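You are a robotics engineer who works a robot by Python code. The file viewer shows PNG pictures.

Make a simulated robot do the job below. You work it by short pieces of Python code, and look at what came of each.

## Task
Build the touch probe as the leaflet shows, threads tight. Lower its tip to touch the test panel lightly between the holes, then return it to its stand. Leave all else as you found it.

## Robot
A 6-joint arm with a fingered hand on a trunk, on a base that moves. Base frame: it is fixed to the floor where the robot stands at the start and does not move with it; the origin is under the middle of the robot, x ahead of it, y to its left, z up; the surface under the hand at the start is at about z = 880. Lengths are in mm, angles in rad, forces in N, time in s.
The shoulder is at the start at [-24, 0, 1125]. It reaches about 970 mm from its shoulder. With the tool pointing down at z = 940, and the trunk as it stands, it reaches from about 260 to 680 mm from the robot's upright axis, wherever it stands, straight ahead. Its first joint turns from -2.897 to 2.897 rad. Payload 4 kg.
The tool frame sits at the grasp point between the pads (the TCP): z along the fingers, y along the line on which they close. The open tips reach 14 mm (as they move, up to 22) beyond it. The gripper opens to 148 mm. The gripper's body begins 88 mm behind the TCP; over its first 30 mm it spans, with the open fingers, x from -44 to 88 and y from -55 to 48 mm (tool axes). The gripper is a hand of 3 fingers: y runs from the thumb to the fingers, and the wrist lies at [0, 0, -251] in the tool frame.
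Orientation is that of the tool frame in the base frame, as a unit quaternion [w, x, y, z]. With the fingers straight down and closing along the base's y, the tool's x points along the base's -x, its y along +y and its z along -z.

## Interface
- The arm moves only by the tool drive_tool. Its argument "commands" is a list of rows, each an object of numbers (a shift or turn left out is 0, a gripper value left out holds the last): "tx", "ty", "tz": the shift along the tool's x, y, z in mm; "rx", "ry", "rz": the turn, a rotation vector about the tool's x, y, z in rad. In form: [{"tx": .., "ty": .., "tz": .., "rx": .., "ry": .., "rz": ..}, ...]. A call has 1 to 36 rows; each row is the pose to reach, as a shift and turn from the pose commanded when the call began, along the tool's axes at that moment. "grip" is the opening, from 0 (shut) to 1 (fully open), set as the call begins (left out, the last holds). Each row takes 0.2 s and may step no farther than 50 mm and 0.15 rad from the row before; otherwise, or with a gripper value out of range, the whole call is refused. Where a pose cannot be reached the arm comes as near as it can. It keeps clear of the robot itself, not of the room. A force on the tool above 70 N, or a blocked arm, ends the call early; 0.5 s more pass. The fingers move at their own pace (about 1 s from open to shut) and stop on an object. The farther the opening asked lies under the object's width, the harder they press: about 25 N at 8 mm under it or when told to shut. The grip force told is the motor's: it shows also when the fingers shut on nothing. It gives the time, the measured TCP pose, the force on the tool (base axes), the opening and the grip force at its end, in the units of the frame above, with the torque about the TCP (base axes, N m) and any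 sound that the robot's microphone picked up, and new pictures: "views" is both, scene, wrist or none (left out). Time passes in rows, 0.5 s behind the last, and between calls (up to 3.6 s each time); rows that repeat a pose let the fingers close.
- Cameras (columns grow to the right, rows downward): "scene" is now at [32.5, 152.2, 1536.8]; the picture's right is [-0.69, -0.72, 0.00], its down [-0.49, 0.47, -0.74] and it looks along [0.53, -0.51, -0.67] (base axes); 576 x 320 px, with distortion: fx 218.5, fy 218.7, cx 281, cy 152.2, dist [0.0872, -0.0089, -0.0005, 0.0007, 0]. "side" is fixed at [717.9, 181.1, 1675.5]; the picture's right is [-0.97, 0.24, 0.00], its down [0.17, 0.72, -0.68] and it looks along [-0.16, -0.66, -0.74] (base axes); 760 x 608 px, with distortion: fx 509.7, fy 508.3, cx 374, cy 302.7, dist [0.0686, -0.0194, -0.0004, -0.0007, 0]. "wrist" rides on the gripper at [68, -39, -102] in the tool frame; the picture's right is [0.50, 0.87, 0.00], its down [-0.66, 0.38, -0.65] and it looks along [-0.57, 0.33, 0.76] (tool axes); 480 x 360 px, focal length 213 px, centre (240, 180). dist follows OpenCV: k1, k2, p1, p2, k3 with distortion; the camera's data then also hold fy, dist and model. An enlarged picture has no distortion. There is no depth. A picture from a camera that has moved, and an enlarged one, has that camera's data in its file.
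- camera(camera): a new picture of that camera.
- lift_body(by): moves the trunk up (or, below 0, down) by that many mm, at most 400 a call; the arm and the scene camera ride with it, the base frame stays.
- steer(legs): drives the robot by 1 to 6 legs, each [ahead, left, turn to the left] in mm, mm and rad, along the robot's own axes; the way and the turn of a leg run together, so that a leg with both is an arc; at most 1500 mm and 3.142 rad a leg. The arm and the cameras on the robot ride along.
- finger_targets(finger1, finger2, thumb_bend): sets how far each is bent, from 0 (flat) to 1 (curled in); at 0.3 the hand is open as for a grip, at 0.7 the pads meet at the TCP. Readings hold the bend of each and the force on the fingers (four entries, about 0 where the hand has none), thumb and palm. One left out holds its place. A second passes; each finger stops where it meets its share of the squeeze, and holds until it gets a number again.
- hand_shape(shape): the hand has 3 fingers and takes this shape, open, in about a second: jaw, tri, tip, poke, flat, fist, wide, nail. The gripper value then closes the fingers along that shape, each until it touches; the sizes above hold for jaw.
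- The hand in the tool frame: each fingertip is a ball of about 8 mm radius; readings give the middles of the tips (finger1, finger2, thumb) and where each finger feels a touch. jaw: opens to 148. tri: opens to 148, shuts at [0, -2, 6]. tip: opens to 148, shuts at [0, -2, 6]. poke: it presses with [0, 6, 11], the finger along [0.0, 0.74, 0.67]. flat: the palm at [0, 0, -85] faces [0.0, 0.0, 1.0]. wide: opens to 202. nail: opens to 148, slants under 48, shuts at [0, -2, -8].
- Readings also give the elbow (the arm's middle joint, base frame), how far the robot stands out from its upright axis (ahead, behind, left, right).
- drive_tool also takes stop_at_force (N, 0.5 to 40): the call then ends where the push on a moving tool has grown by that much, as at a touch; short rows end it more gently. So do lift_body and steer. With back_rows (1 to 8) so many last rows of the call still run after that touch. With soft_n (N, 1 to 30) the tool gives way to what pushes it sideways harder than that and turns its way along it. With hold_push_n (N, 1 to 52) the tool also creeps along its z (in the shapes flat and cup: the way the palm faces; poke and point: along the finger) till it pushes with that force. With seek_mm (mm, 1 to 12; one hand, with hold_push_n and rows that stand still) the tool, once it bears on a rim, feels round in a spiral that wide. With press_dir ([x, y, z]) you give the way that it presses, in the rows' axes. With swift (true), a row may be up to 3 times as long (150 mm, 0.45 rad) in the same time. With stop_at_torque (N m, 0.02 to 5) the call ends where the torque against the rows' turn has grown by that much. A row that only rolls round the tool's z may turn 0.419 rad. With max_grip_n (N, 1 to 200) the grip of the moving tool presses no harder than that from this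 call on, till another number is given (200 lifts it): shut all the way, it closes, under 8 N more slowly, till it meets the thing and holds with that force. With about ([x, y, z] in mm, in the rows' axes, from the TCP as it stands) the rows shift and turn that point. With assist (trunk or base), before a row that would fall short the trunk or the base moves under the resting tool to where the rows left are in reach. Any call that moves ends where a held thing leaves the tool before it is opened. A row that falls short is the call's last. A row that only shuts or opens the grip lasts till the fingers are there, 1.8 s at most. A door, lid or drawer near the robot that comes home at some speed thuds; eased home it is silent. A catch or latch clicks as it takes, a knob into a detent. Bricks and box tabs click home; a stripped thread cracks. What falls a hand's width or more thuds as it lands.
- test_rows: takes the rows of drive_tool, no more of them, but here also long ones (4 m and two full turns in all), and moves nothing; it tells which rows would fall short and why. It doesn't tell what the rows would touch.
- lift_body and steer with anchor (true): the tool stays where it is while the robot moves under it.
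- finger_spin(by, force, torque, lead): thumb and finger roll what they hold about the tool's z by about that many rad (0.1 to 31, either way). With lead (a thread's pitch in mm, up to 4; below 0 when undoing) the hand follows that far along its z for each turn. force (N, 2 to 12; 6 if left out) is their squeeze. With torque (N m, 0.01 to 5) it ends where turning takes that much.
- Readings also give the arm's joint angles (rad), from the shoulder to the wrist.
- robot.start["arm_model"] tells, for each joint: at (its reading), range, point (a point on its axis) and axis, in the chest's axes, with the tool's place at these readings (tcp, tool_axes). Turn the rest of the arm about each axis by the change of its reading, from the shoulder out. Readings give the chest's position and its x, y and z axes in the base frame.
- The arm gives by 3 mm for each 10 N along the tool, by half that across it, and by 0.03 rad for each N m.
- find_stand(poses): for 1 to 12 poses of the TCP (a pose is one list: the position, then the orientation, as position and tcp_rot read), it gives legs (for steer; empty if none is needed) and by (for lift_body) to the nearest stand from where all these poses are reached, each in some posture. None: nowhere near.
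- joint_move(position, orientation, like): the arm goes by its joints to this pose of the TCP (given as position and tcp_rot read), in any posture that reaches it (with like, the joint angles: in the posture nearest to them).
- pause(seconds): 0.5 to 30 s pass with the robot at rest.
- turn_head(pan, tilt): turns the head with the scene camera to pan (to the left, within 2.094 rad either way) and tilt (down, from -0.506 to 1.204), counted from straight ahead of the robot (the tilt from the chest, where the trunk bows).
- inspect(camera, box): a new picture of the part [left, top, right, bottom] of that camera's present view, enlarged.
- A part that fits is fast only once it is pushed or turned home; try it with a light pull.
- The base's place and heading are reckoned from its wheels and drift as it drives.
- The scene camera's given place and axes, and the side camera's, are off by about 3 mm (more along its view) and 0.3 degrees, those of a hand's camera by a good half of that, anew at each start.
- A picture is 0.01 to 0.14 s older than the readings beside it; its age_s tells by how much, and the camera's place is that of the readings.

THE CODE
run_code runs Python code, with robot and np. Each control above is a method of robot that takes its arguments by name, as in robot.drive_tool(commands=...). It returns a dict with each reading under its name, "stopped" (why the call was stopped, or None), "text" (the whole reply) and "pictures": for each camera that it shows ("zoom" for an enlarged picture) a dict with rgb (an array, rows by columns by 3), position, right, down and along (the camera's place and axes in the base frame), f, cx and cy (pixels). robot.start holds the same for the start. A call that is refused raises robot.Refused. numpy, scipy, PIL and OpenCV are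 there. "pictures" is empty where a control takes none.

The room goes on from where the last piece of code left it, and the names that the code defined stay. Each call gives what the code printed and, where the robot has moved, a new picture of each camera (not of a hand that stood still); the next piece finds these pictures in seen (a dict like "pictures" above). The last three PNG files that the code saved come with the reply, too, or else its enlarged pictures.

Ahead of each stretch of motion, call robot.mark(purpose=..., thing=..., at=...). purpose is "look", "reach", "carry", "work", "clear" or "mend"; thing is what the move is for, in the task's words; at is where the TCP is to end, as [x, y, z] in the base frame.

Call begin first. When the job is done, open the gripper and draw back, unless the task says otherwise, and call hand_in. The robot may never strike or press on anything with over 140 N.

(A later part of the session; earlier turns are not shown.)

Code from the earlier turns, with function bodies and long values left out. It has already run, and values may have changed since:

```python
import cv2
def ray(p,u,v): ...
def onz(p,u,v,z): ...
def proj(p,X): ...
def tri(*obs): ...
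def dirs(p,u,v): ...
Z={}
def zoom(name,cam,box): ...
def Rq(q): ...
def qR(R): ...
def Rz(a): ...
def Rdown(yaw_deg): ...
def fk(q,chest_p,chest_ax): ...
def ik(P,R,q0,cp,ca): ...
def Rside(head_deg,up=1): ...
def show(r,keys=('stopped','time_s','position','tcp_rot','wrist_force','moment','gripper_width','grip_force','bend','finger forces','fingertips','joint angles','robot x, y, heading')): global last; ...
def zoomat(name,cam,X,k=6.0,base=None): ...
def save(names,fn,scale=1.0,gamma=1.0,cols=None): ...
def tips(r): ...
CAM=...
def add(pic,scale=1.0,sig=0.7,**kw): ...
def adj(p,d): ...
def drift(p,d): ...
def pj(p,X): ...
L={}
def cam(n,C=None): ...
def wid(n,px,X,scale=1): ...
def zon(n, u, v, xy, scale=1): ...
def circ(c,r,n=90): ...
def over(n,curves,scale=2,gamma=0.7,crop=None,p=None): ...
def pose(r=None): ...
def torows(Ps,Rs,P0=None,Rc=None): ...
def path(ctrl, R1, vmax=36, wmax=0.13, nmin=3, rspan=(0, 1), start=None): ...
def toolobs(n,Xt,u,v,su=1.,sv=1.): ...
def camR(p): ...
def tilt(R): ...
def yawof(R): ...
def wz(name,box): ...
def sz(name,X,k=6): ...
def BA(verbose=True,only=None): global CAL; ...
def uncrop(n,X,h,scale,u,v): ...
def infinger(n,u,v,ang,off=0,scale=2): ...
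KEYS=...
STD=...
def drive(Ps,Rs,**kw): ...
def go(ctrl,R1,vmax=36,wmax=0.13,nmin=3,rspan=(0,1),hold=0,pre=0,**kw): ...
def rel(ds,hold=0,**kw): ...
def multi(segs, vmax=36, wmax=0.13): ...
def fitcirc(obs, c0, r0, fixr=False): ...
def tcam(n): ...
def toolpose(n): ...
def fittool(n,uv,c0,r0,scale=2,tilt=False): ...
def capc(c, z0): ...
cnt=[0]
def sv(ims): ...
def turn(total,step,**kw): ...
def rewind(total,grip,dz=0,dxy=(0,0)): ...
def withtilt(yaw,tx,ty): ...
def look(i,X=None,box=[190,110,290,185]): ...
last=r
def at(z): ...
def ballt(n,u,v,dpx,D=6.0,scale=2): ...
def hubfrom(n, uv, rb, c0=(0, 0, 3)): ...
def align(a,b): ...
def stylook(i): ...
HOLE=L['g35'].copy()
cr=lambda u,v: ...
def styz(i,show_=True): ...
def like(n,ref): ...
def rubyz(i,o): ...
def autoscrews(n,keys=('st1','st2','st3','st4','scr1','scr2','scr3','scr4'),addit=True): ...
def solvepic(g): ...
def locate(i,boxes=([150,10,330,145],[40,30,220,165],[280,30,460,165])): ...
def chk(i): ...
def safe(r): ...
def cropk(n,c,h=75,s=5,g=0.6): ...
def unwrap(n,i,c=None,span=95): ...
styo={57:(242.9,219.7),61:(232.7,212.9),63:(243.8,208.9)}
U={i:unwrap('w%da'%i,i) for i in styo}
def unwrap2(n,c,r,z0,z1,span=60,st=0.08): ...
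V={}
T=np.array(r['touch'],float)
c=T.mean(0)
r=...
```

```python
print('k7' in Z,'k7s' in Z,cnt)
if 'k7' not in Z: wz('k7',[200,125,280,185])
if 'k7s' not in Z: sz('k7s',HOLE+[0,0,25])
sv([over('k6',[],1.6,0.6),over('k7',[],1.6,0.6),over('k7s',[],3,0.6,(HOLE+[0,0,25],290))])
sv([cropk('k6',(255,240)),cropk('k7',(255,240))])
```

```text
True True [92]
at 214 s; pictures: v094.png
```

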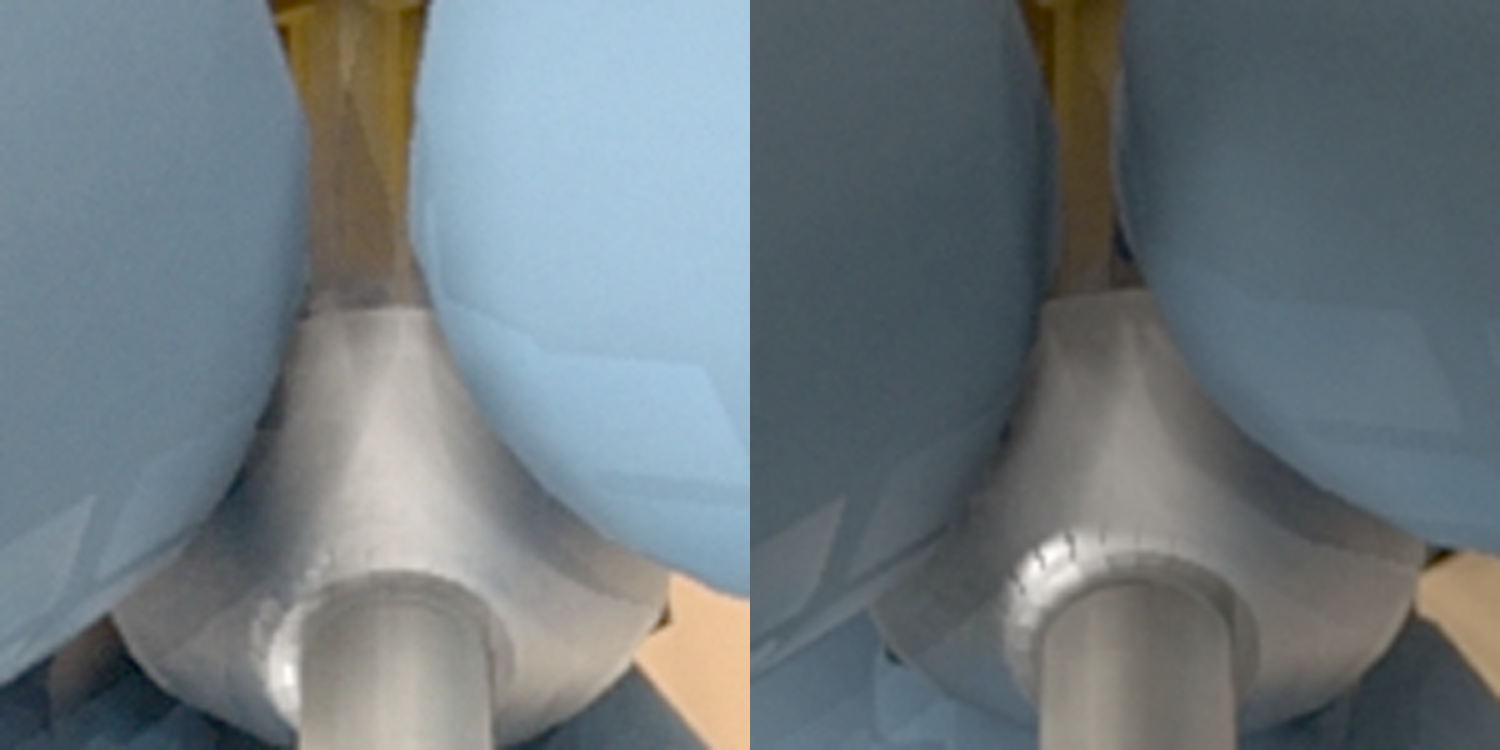

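```python
r=robot.drive_tool(commands=[{},{}],grip=0.17); show(r,KEYS); print([ (k,r[k]) for k in r if k not in STD])
P,R=locate(67,boxes=([150,10,330,145],[160,130,320,250],[20,0,200,135])); o=styz(67); styo[67]=o['w67b'][:2]
U[67]=unwrap('w67a',67); V[67]=unwrap2('w67p',onz(cam('w67b'),*styo[67],1069.6)[:2],23.6,950,998)
sv([cv2.resize(np.vstack([U[i][0] for i in (65,67)]),None,fx=1.6,fy=1.4)]); sv([np.vstack([V[i][0] for i in (65,67)])])
```

```text
stopped None; time_s 215.2; position [400.3, -557.9, 1035.4]; tcp_rot [-0.005, 1.0, -0.027, 0.002]; wrist_force [0.3, 0.4, 0.7]; mean force [-0.09, 0.03, -0.99]; moment [-0.02, 0.02, 0.02]; gripper_width 26.2; finger forces [0.0, 0.0, 0.1, 0.0, 0.1, 0.0]; fingertips [[17.8, 10.2, 6.3], [-18.1, 11.0, 5.8], [0.9, -19.9, 5.0]]; joint angles [0.517, 0.442, 0.0, 1.527, 0.086, 1.059, 1.068]; 
[]
screws [('p', 'st1'), ('p', 'st2'), ('p', 'st3'), ('r', 'scr4')] res 0.47 tool [ 399.43 -557.74 1035.01] tilt [1.5  9.85] yaw 177.0
{'w67b': (267.4, 227.8, 36.2), 's67': (381.0, 243.0, 9.2), 'c67': (289.1, 67.9, 5.1)}
at 215 s; pictures: scene, wrist, side, v095.png, v096.png, v097.png
```

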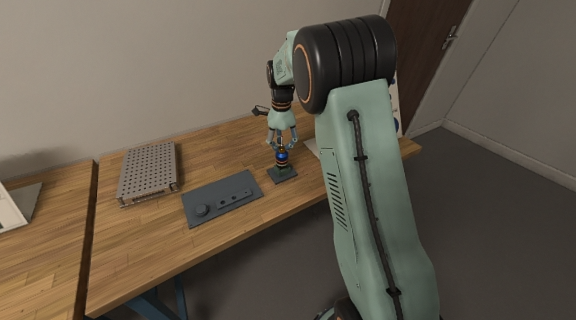

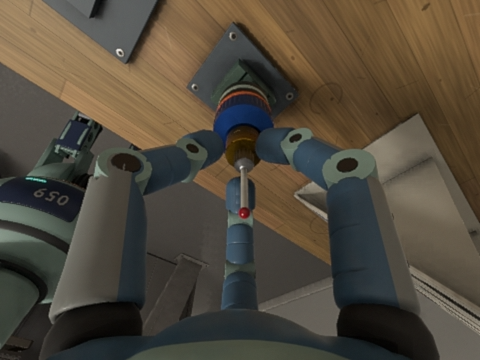

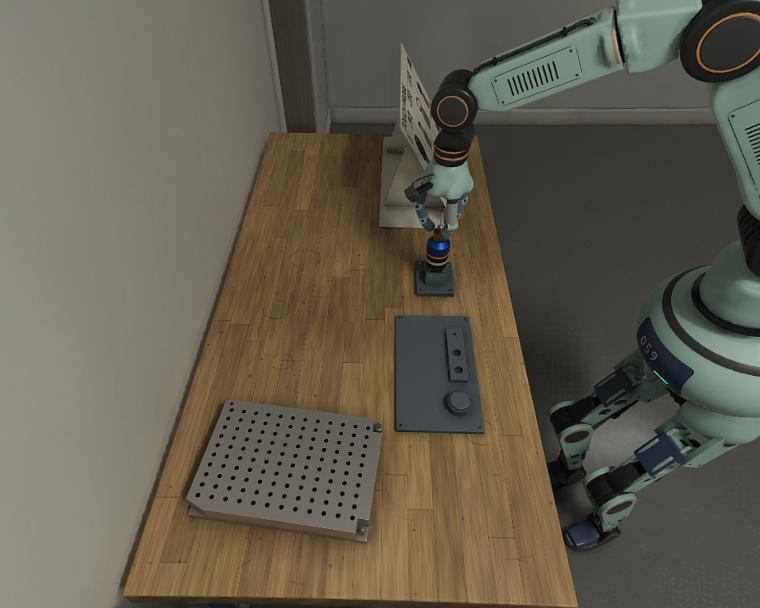

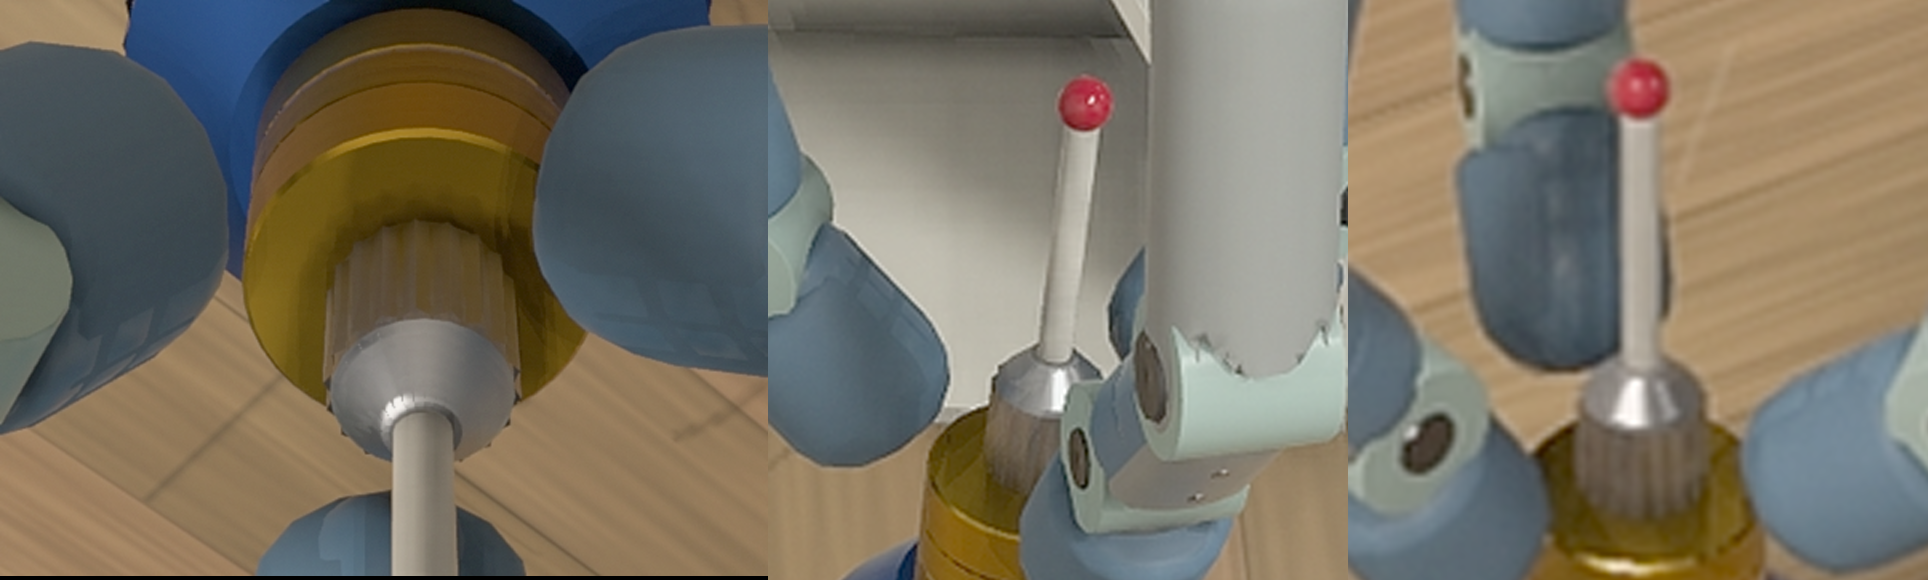

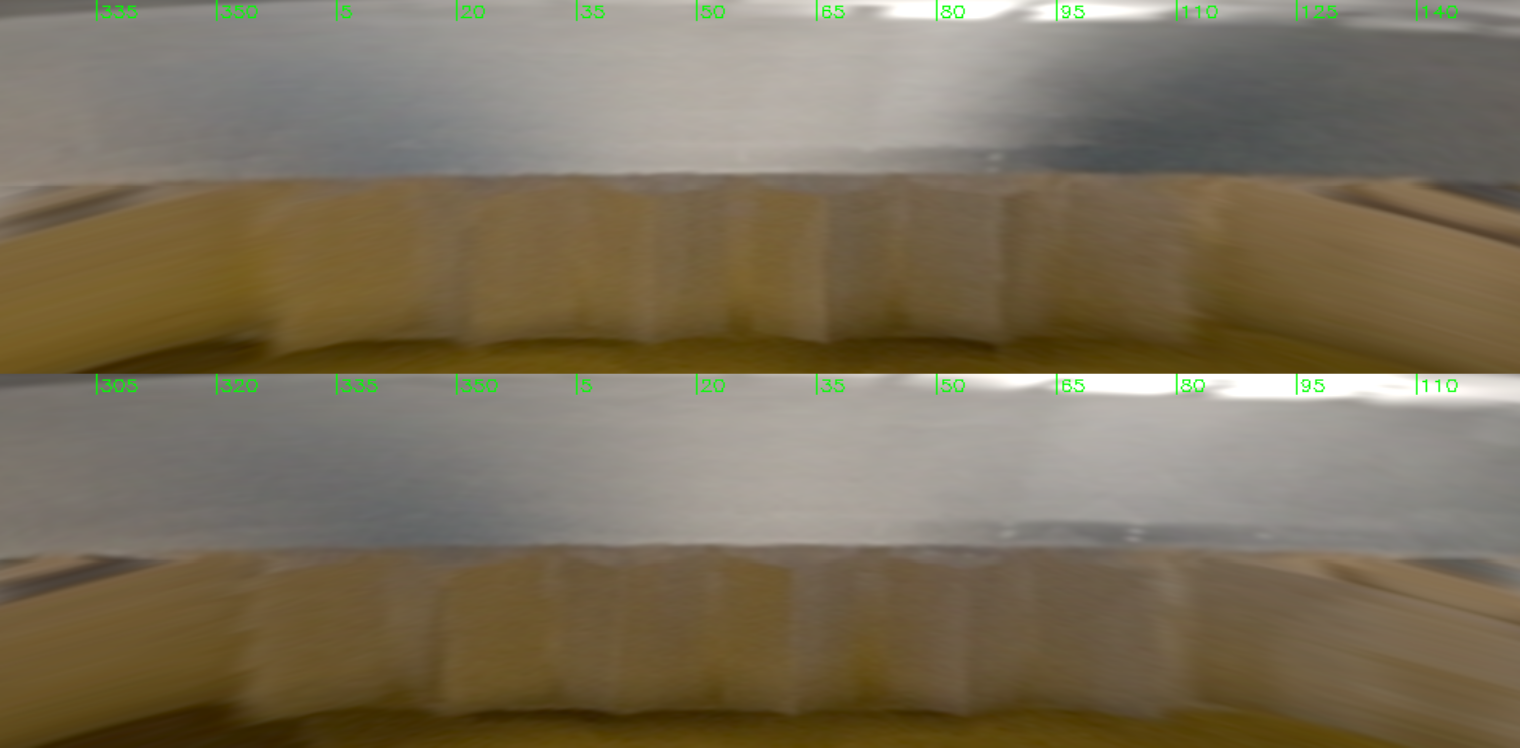

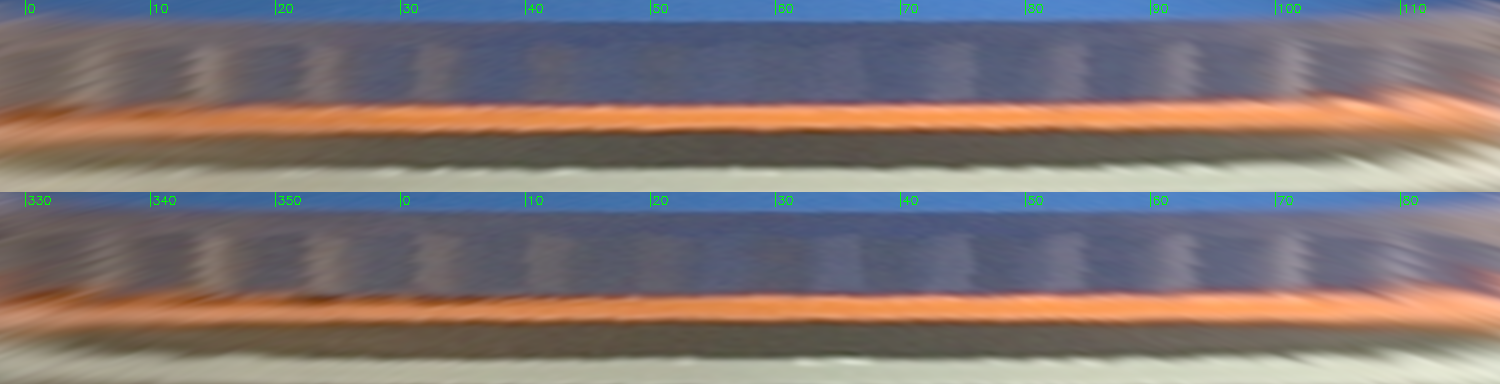

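```python
zoom('pn_s','side',[175,385,395,561]); CAM['pn_s']='side'
zoom('pn_c','scene',[85,138,215,210]); CAM['pn_c']='scene'
sv([over('pn_s',[],2,0.8)]); sv([over('pn_c',[],3,0.8)])
print({k:np.round(v,1) for k,v in L.items()})
```

```text
{'b1': array([ 489.4, -328.8,  913.5]), 'b2': array([ 483.4, -363.3,  913.5]), 'cap': array([ 473.1, -417.1,  924.7]), 'gold': array([ 517.5, -252. ,  906.3]), 'h1': array([ 435.7, -311.2,  897.4]), 'h2': array([ 425.2, -349.8,  897.3]), 'ruby': array([ 413.5, -393.3,  947.8]), 'scr1': array([ 439.1, -195.9,  889.1]), 'scr2': array([ 568.5, -231.1,  889.1]), 'scr3': array([ 504.3, -466.8,  889.1]), 'scr4': array([ 374.9, -431.6,  889. ]), 'st1': array([ 440.9, -528.2,  893.1]), 'st2': array([ 379.1, -511.4,  893.2]), 'st3': array([ 418.9, -609.4,  893.2]), 'st4': array([ 357.1, -592.4,  893.2]), 'wF': array([ 396.6, -569.2,  977.2]), 'wN': array([ 401.4, -551.7,  977.2]), 'nub5': array([ 401. , -551.9, 1010.2]), 'nub9': array([ 396.2, -570.6, 1010.9]), 'nubF': array([ 396.8, -569.4,  986.4]), 'nubN': array([ 400.9, -551.6,  986.5]), 'stud19': array([ 399. , -561. , 1026.9]), 'g32': array([ 398.3, -561.1, 1031.9]), 'g35': array([ 399.2, -560.3, 1019.2]), 'r43': array([ 418.4, -397.1,  970.9]), 'r44': array([ 399.5, -560.9, 1081.6]), 'r45': array([ 397. , -558.1, 1072.8]), 'r46': array([ 397.8, -560.6, 1072. ])}
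at 215 s; pictures: v098.png, v099.png
```

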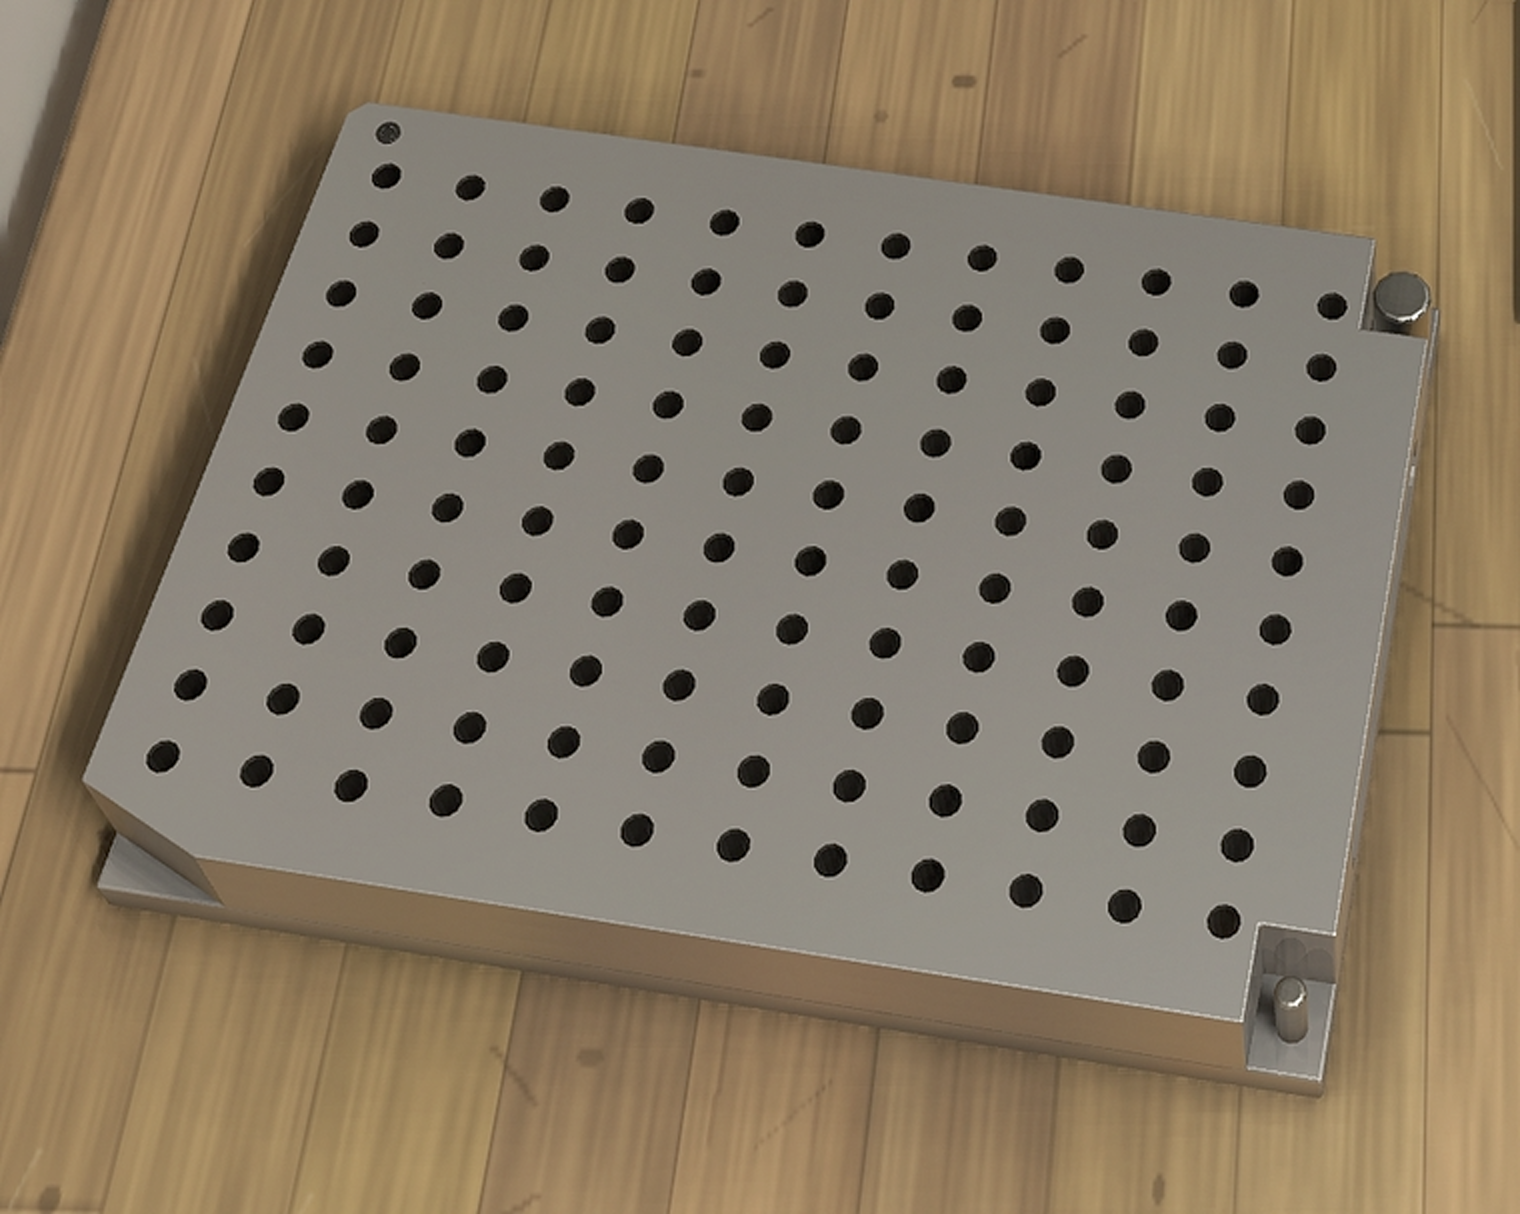

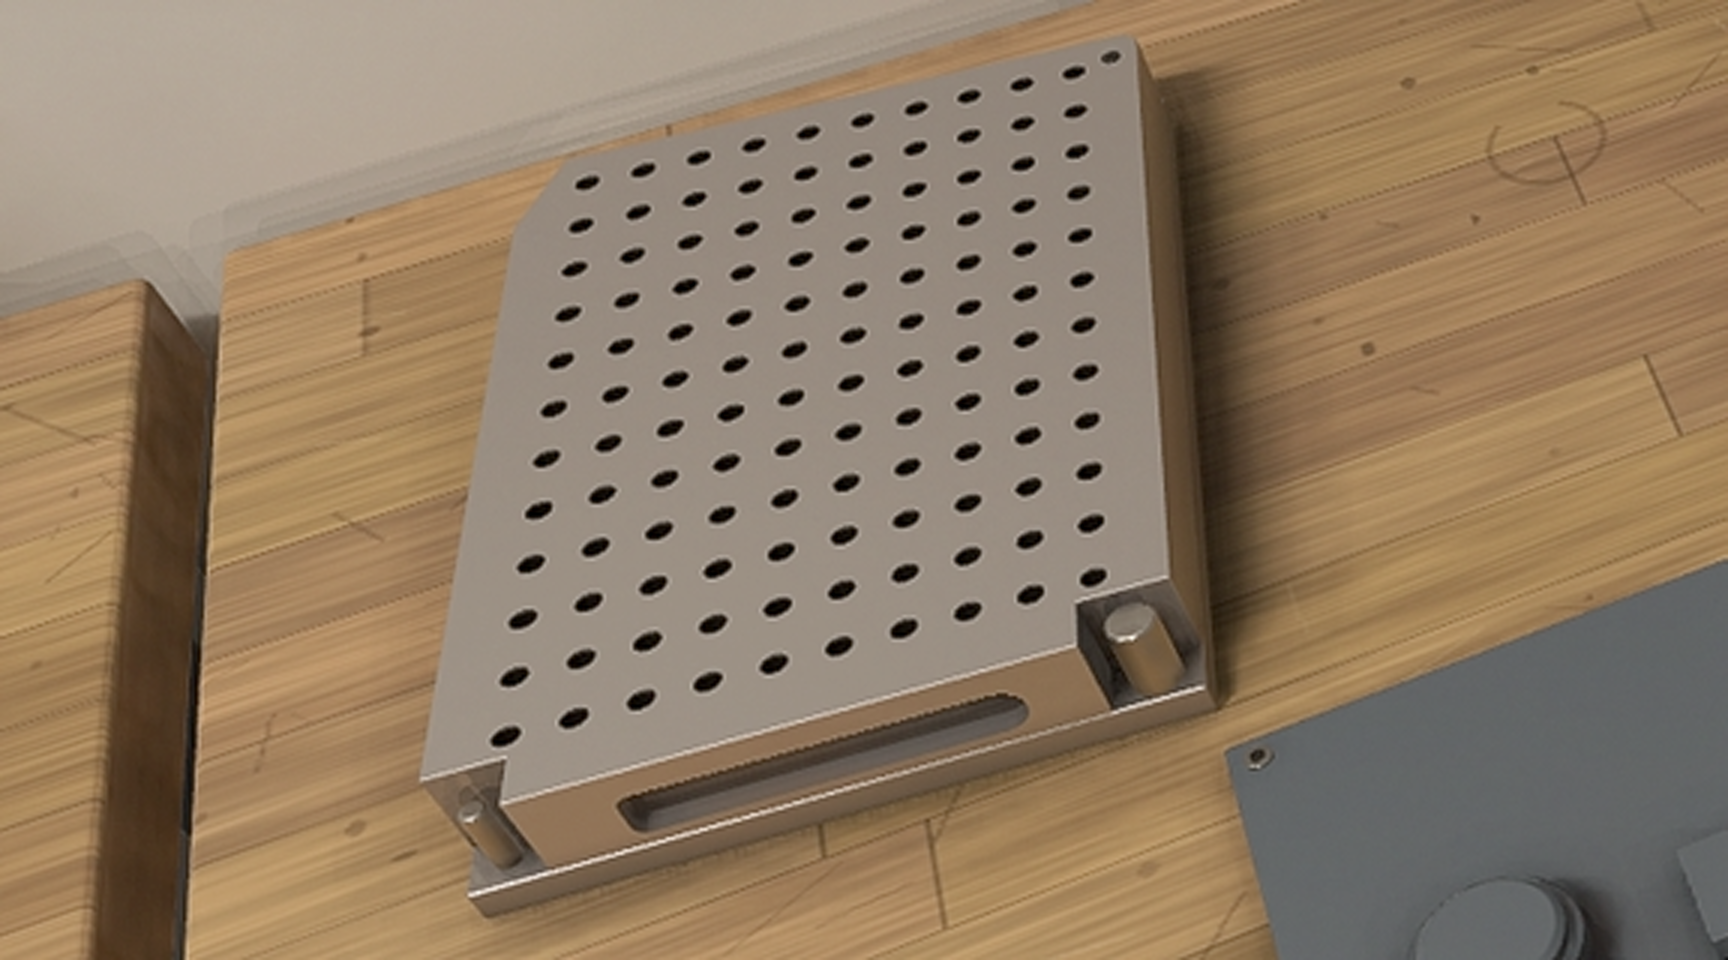

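```python
def holes(n,corn,scale):
    g=Z[n]['rgb'].astype(float).mean(2)
    H=cv2.getPerspectiveTransform(np.float32([[0,0],[11,0],[11,9],[0,9]]),np.float32(corn)/scale)
    out={}
    for i in range(12):
        for j in range(10):
            q=H@[i,j,1]; q=q[:2]/q[2]; h=10 if scale==2 else 6
            x0,y0=int(q[0])-h,int(q[1])-h; w=g[y0:y0+2*h+1,x0:x0+2*h+1]; w=np.clip(np.percentile(w,80)*0.75-w,0,None); w=np.minimum(w,w.max()*0.5)
            yy,xx=np.mgrid[:w.shape[0],:w.shape[1]]; out[i,j]=(x0+0.5+(w*xx).sum()/w.sum(),y0+0.5+(w*yy).sum()/w.sum())
    return out
# i: from the near side (robot) outward, j: from the right (-y) to the left
hs=holes('pn_s',[(1332,306),(386,176),(163,756),(1223,921)],2)
hc=holes('pn_c',[(1093,577),(1073,73),(587,183),(506,736)],3)
ps,pc=cam('pn_s'),like('pn_c','c46')
G=np.array([[tri((ps,*hs[i,j]),(pc,*hc[i,j]))[0] for j in range(10)] for i in range(12)])
E=np.array([tri((ps,*hs[k]),(pc,*hc[k]))[1] for k in hs]); print('res',E.mean(),E.max())
A=np.array([[1,i,j] for i in range(12) for j in range(10)],float); GC=np.linalg.lstsq(A,G.reshape(-1,3),rcond=None)[0]; print(GC,np.linalg.norm(GC[1:],axis=1),np.abs(A@GC-G.reshape(-1,3)).max())
for k in [(0,0),(11,0),(11,9),(0,9)]: print(k,G[k])
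zoom('st_s','side',[372,215,499,316]); CAM['st_s']='side'
zoom('st_c','scene',[234,135,330,188]); CAM['st_c']='scene'
sv([over('st_s',[],2,0.6)]); sv([over('st_c',[],3,0.6)])
```

```text
res 0.2855833333333333 0.39
[[ 627.52 -222.51  920.4 ]
 [  19.46   -8.02   -0.04]
 [   6.06   14.72   -0.  ]] [21.05 15.92] 0.29163516749088103
(0, 0) [ 627.52 -222.58  920.11]
(11, 0) [ 841.63 -310.76  919.99]
(11, 9) [ 896.26 -178.27  919.87]
(0, 9) [682.11 -90.02 920.4 ]
at 215 s; pictures: v100.png, v101.png
```

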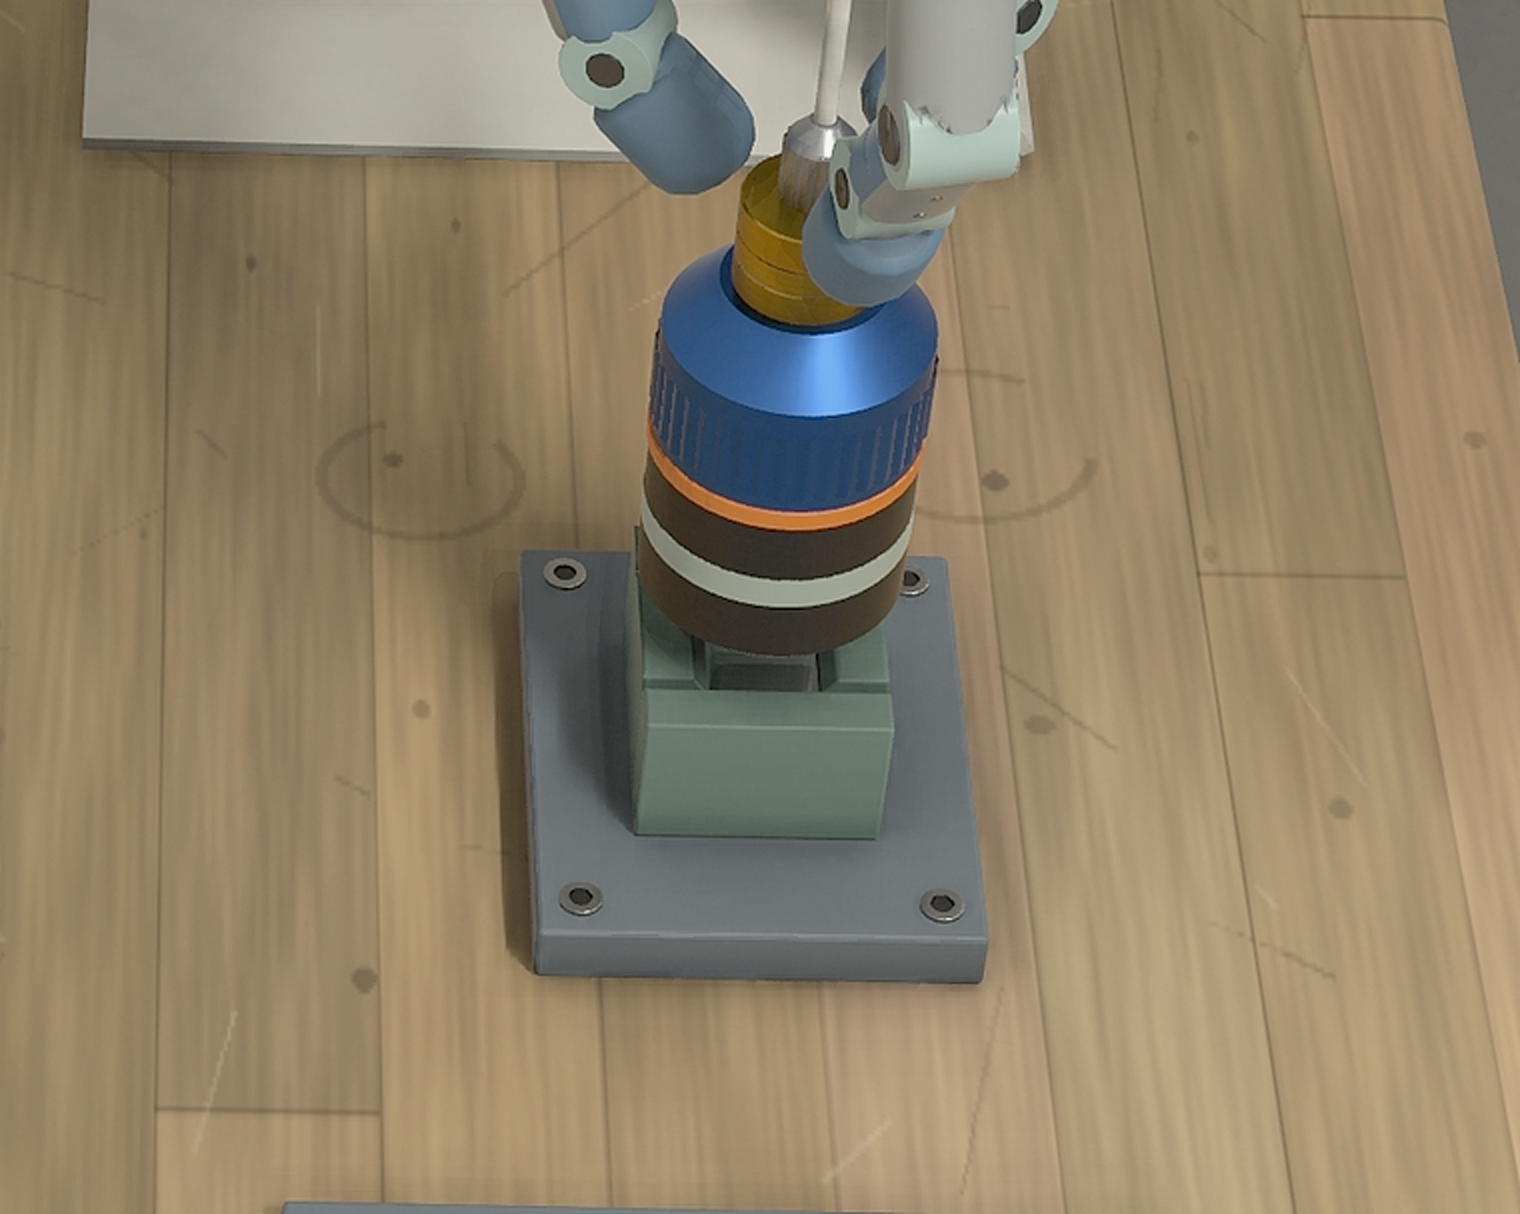

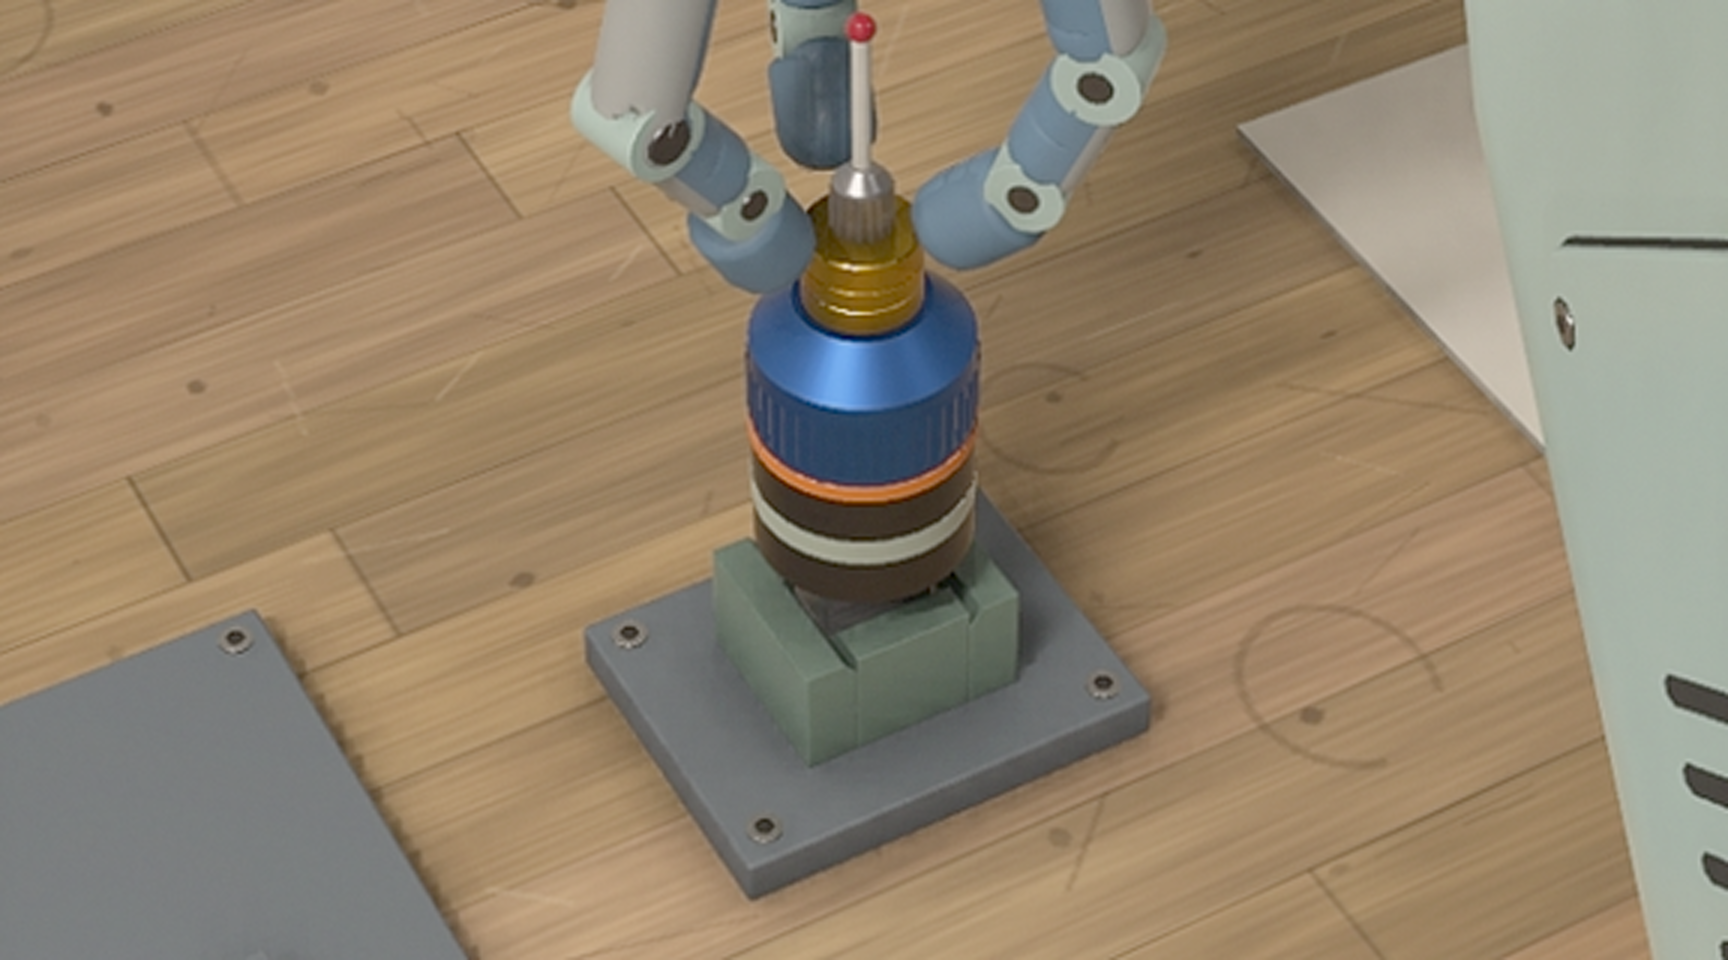

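```python
ps,pc=cam('st_s'),like('st_c','c46')
for a,b in [((892,731),(808,679)),((647,728),(714,551)),((877,837),(811,763))]:
    print(tri((ps,a[0]/2,a[1]/2),(pc,b[0]/3,b[1]/3)))
SC=np.mean([L[k] for k in('st1','st2','st3','st4')],0); ex=(L['st1']-L['st2']+L['st3']-L['st4']); ex[2]=0; ex/=np.linalg.norm(ex); ey=np.cross([0,0,1],ex); print(SC,np.degrees(np.arctan2(ex[1],ex[0])))
def loc(X): d=X-SC; return np.round([d@ex,d@ey,X[2]],1)
zt=tri((ps,446,365.5),(pc,808/3,679/3))[0][2]
for q in [(892,731),(647,728),(890,692),(645,689),(836,680),(694,678),(697,650),(832,655)]: print(q,loc(onz(ps,q[0]/2,q[1]/2,zt)))
for q in [(808,679),(714,551),(1019,598),(845,666),(857,660),(963,617),(975,614),(833,634)]: print(q,loc(onz(pc,q[0]/3,q[1]/3,zt)))
C0=np.array([399.2,-560.3])
print([fitcirc([('st_s',[(a/2,b/2) for a,b in pts])],np.r_[C0,z],23.5,True) for pts,z in [([(660,611),(700,642),(780,654),(860,636),(895,600)],936)]])
sv([over('st_s',[circ(np.r_[C0,z],23.5) for z in (935,965,990.7)],2,0.5)])
```

```text
(array([ 385.03, -530.34,  919.88]), [0.37, 0.37])
(array([ 426.64, -541.69,  919.63]), [0.52, 0.52])
(array([ 384.86, -530.55,  893.11]), [0.46, 0.46])
[ 399.01 -560.36  893.16] -15.286502159907492
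(892, 731) [-21.5  25.7 919.9]
(647, 728) [ 21.6  26.2 919.9]
(890, 692) [-21.8  15.9 919.9]
(645, 689) [ 21.5  16.4 919.9]
(836, 680) [-12.4  13.1 919.9]
(694, 678) [ 12.7  13.3 919.9]
(697, 650) [ 11.9   6.1 919.9]
(832, 655) [-12.1   6.7 919.9]
(808, 679) [-21.1  24.9 919.9]
(714, 551) [ 22.   24.9 919.9]
(1019, 598) [-22.4 -25.9 919.9]
(845, 666) [-21.6  16.3 919.9]
(857, 660) [-21.3  13.3 919.9]
(963, 617) [-21.4 -12.6 919.9]
(975, 614) [-21.9 -15.2 919.9]
(833, 634) [-12.3  14.1 919.9]
[(array([ 401.79, -554.91,  941.19,   23.5 ]), np.float64(0.4444351673973798))]
at 215 s; pictures: v102.png
```

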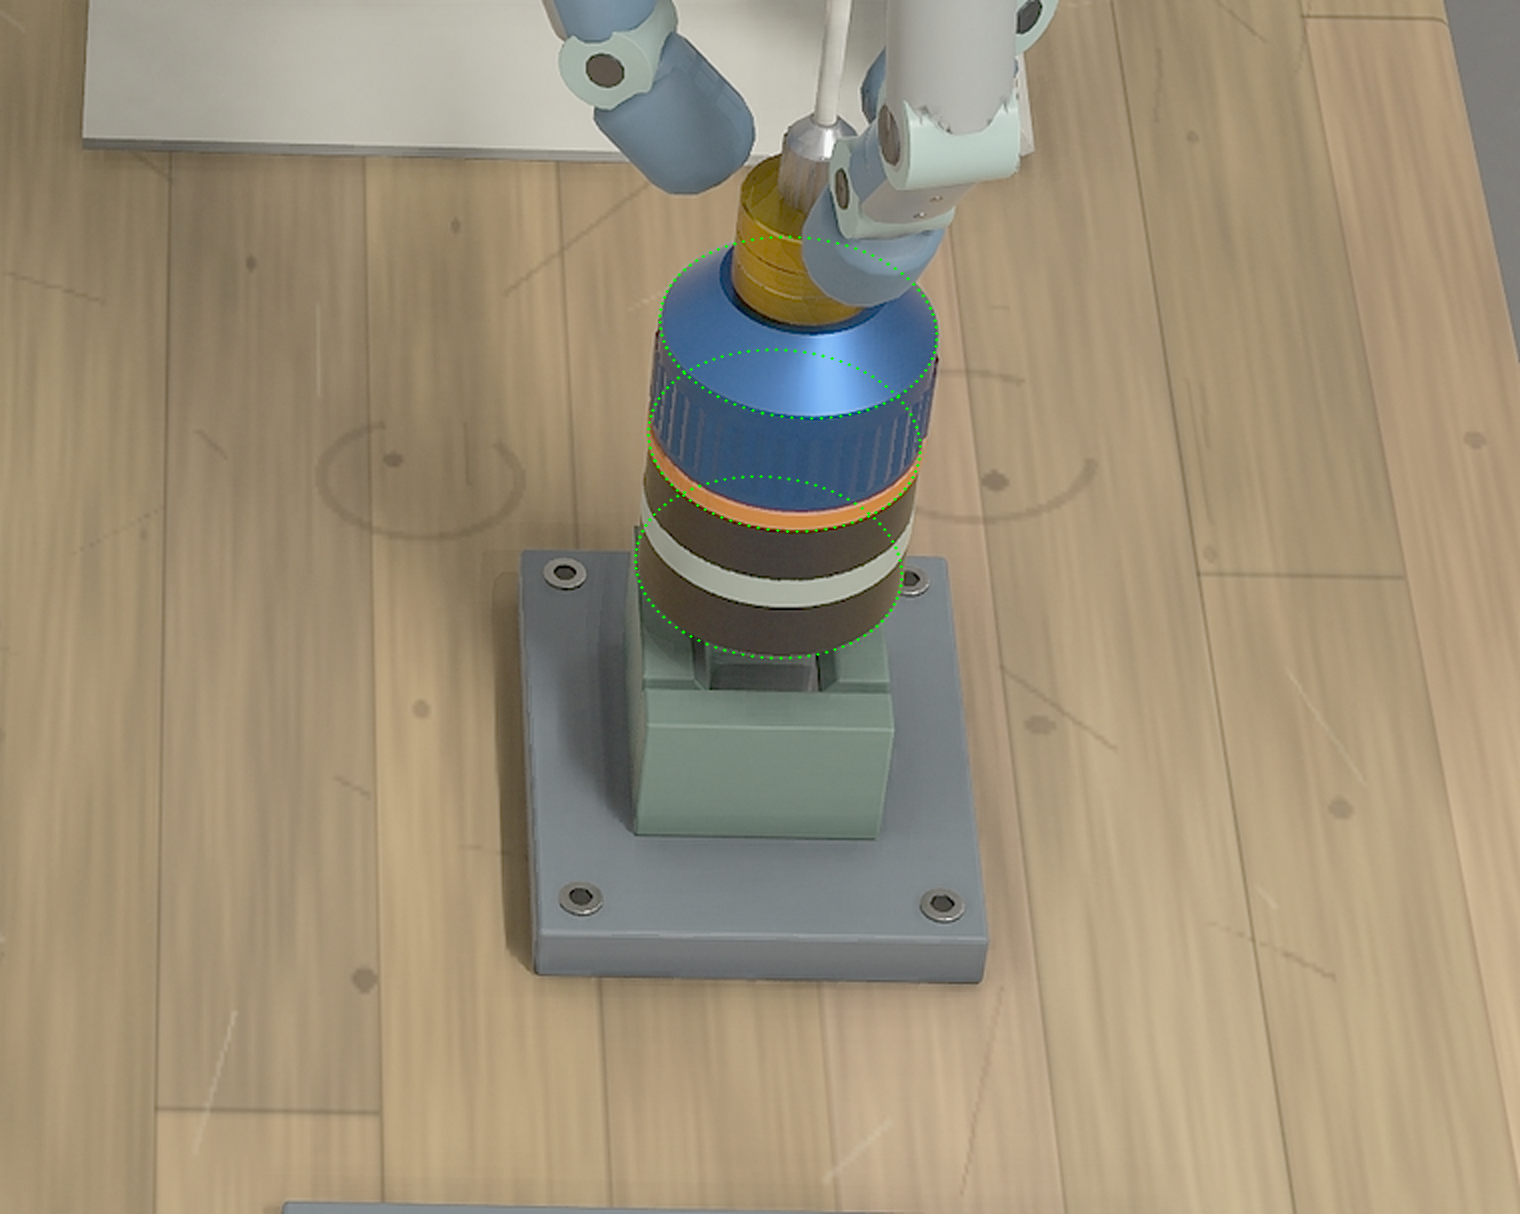

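```python
PAX=np.array([399.1,-560.3])
def Rhp(h,phi):  # tool x forward when down; pitched up by phi
    h=np.radians(h); f=np.array([np.cos(h),np.sin(h),0]); u=np.array([0,0,1.]); p=np.radians(phi)
    z=-u*np.cos(p)+f*np.sin(p); x=f*np.cos(p)+u*np.sin(p); return np.stack([x,np.cross(z,x),z],1)
def ss(x): x=np.clip(x,0,1); return x*x*(3-2*x)
def ease(x,a=0.25):
    x=np.clip(x,0,1); v=1/(1-a); return np.where(x<a,v*x*x/(2*a),np.where(x>1-a,1-v*(1-x)**2/(2*a),v*(x-a/2)))
P0=np.array([400.0,-557.7,1035.4]); R0_=Rdown(177.0)
def swing(h,n=24,zend=966,gap=8):
    Ps=[];Rs=[]; f=np.array([np.cos(np.radians(h)),np.sin(np.radians(h))]); rt=np.array([f[1],-f[0]])
    for k in range(1,n+1):
        s=k/n
        hh=-3+(h+3)*ss(s/0.33); phi=90*ease((s-0.04)/0.8)
        off=(23.5+gap+4*np.sin(np.pi*s))*ss(s/0.3)
        xy=P0[:2]+(PAX+[0.9,0.3]-6*f-P0[:2])*ss(s/0.4)+rt*off
        z=P0[2]+10*ss(s/0.3)+(zend-P0[2]-10)*ss((s-0.45)/0.55)
        Ps.append(np.r_[xy,z]); Rs.append(Rhp(hh,phi))
    return Ps,Rs
cp=np.array(last['chest position']); ca=last['chest axes']
def simj(Ps,Rs,q0=None,sub=3):
    q=np.array(q0 if q0 is not None else last['joint angles']); out=[]
    for P,R in zip(Ps,Rs):
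        q,e=ik(P,R,q,cp,ca); out.append(np.r_[q,e])
    return np.array(out)
np.set_printoptions(precision=2,suppress=True,linewidth=150)
for h in (-24,-26,-27,-28,-30,-32):
    J=simj(*swing(h)); print(h,'j5',J[:,4].round(2))
J=simj(*swing(-27)); print(J)
```

```text
-24 j5 [0.07 0.08 0.1  0.13 0.17 0.23 0.31 0.49 0.91 1.72 2.33 2.6  2.73 2.81 2.85 2.88 2.9  2.91 2.92 2.92 2.92 2.93 2.93 2.93]
-26 j5 [0.07 0.08 0.1  0.13 0.16 0.21 0.28 0.44 0.84 1.78 2.44 2.69 2.81 2.88 2.92 2.95 2.96 2.97 2.98 2.98 2.99 2.99 2.99 2.99]
-27 j5 [0.07 0.08 0.1  0.13 0.16 0.2  0.27 0.41 0.81 1.81 2.5  2.74 2.85 2.91 2.95 2.98 2.99 3.   3.01 3.02 3.02 3.02 3.02 3.03]
-28 j5 [0.07 0.08 0.1  0.13 0.16 0.2  0.25 0.38 0.76 1.86 2.57 2.79 2.9  2.95 2.99 3.01 3.02 3.03 3.04 3.05 3.05 3.05 3.06 3.06]
-30 j5 [0.07 0.08 0.1  0.12 0.15 0.18 0.22 0.31 0.65 1.96 2.71 2.9  2.98 3.02 3.05 3.07 3.09 3.1  3.11 3.11 3.11 3.12 3.12 3.12]
-32 j5 [0.07 0.08 0.1  0.12 0.14 0.16 0.18 0.24 0.5  2.14 2.87 3.01 3.06 3.1  3.12 3.14 3.15 3.16 3.17 3.18 3.18 3.18 3.18 3.19]
[[ 0.52  0.44  0.    1.53  0.07  1.06  1.09  0.  ]
 [ 0.53  0.43  0.    1.54  0.08  1.05  1.12  0.  ]
 [ 0.55  0.41  0.    1.58  0.1   1.    1.16  0.  ]
 [ 0.57  0.37  0.    1.64  0.13  0.93  1.2   0.  ]
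 [ 0.59  0.33  0.    1.72  0.16  0.81  1.23  0.  ]
 [ 0.6   0.27  0.    1.82  0.2   0.67  1.25  0.  ]
 [ 0.61  0.22  0.    1.92  0.27  0.51  1.22  0.  ]
 [ 0.61  0.19  0.    2.02  0.41  0.35  1.1   0.  ]
 [ 0.62  0.16  0.    2.11  0.81  0.2   0.7   0.  ]
 [ 0.62  0.15  0.    2.2   1.81  0.16 -0.31  0.  ]
 [ 0.63  0.15  0.    2.27  2.5   0.28 -1.    0.  ]
 [ 0.63  0.18  0.    2.34  2.74  0.46 -1.24  0.  ]
 [ 0.63  0.23  0.    2.4   2.85  0.67 -1.35  0.  ]
 [ 0.63  0.3   0.    2.45  2.91  0.89 -1.42  0.  ]
 [ 0.63  0.39  0.    2.47  2.95  1.12 -1.46  0.  ]
 [ 0.62  0.5   0.    2.48  2.98  1.33 -1.48  0.  ]
 [ 0.61  0.6   0.    2.47  2.99  1.5  -1.5   0.  ]
 [ 0.61  0.68  0.    2.45  3.    1.62 -1.51  0.  ]
 [ 0.6   0.74  0.    2.43  3.01  1.7  -1.51  0.  ]
 [ 0.6   0.78  0.    2.41  3.02  1.74 -1.52  0.  ]
 [ 0.59  0.8   0.    2.4   3.02  1.75 -1.52  0.  ]
 [ 0.59  0.82  0.    2.4   3.02  1.76 -1.52  0.  ]
 [ 0.59  0.83  0.    2.39  3.02  1.77 -1.52  0.  ]
 [ 0.59  0.84  0.    2.39  3.03  1.77 -1.52  0.  ]]
at 215 s; pictures: none, as the robot has not moved
```

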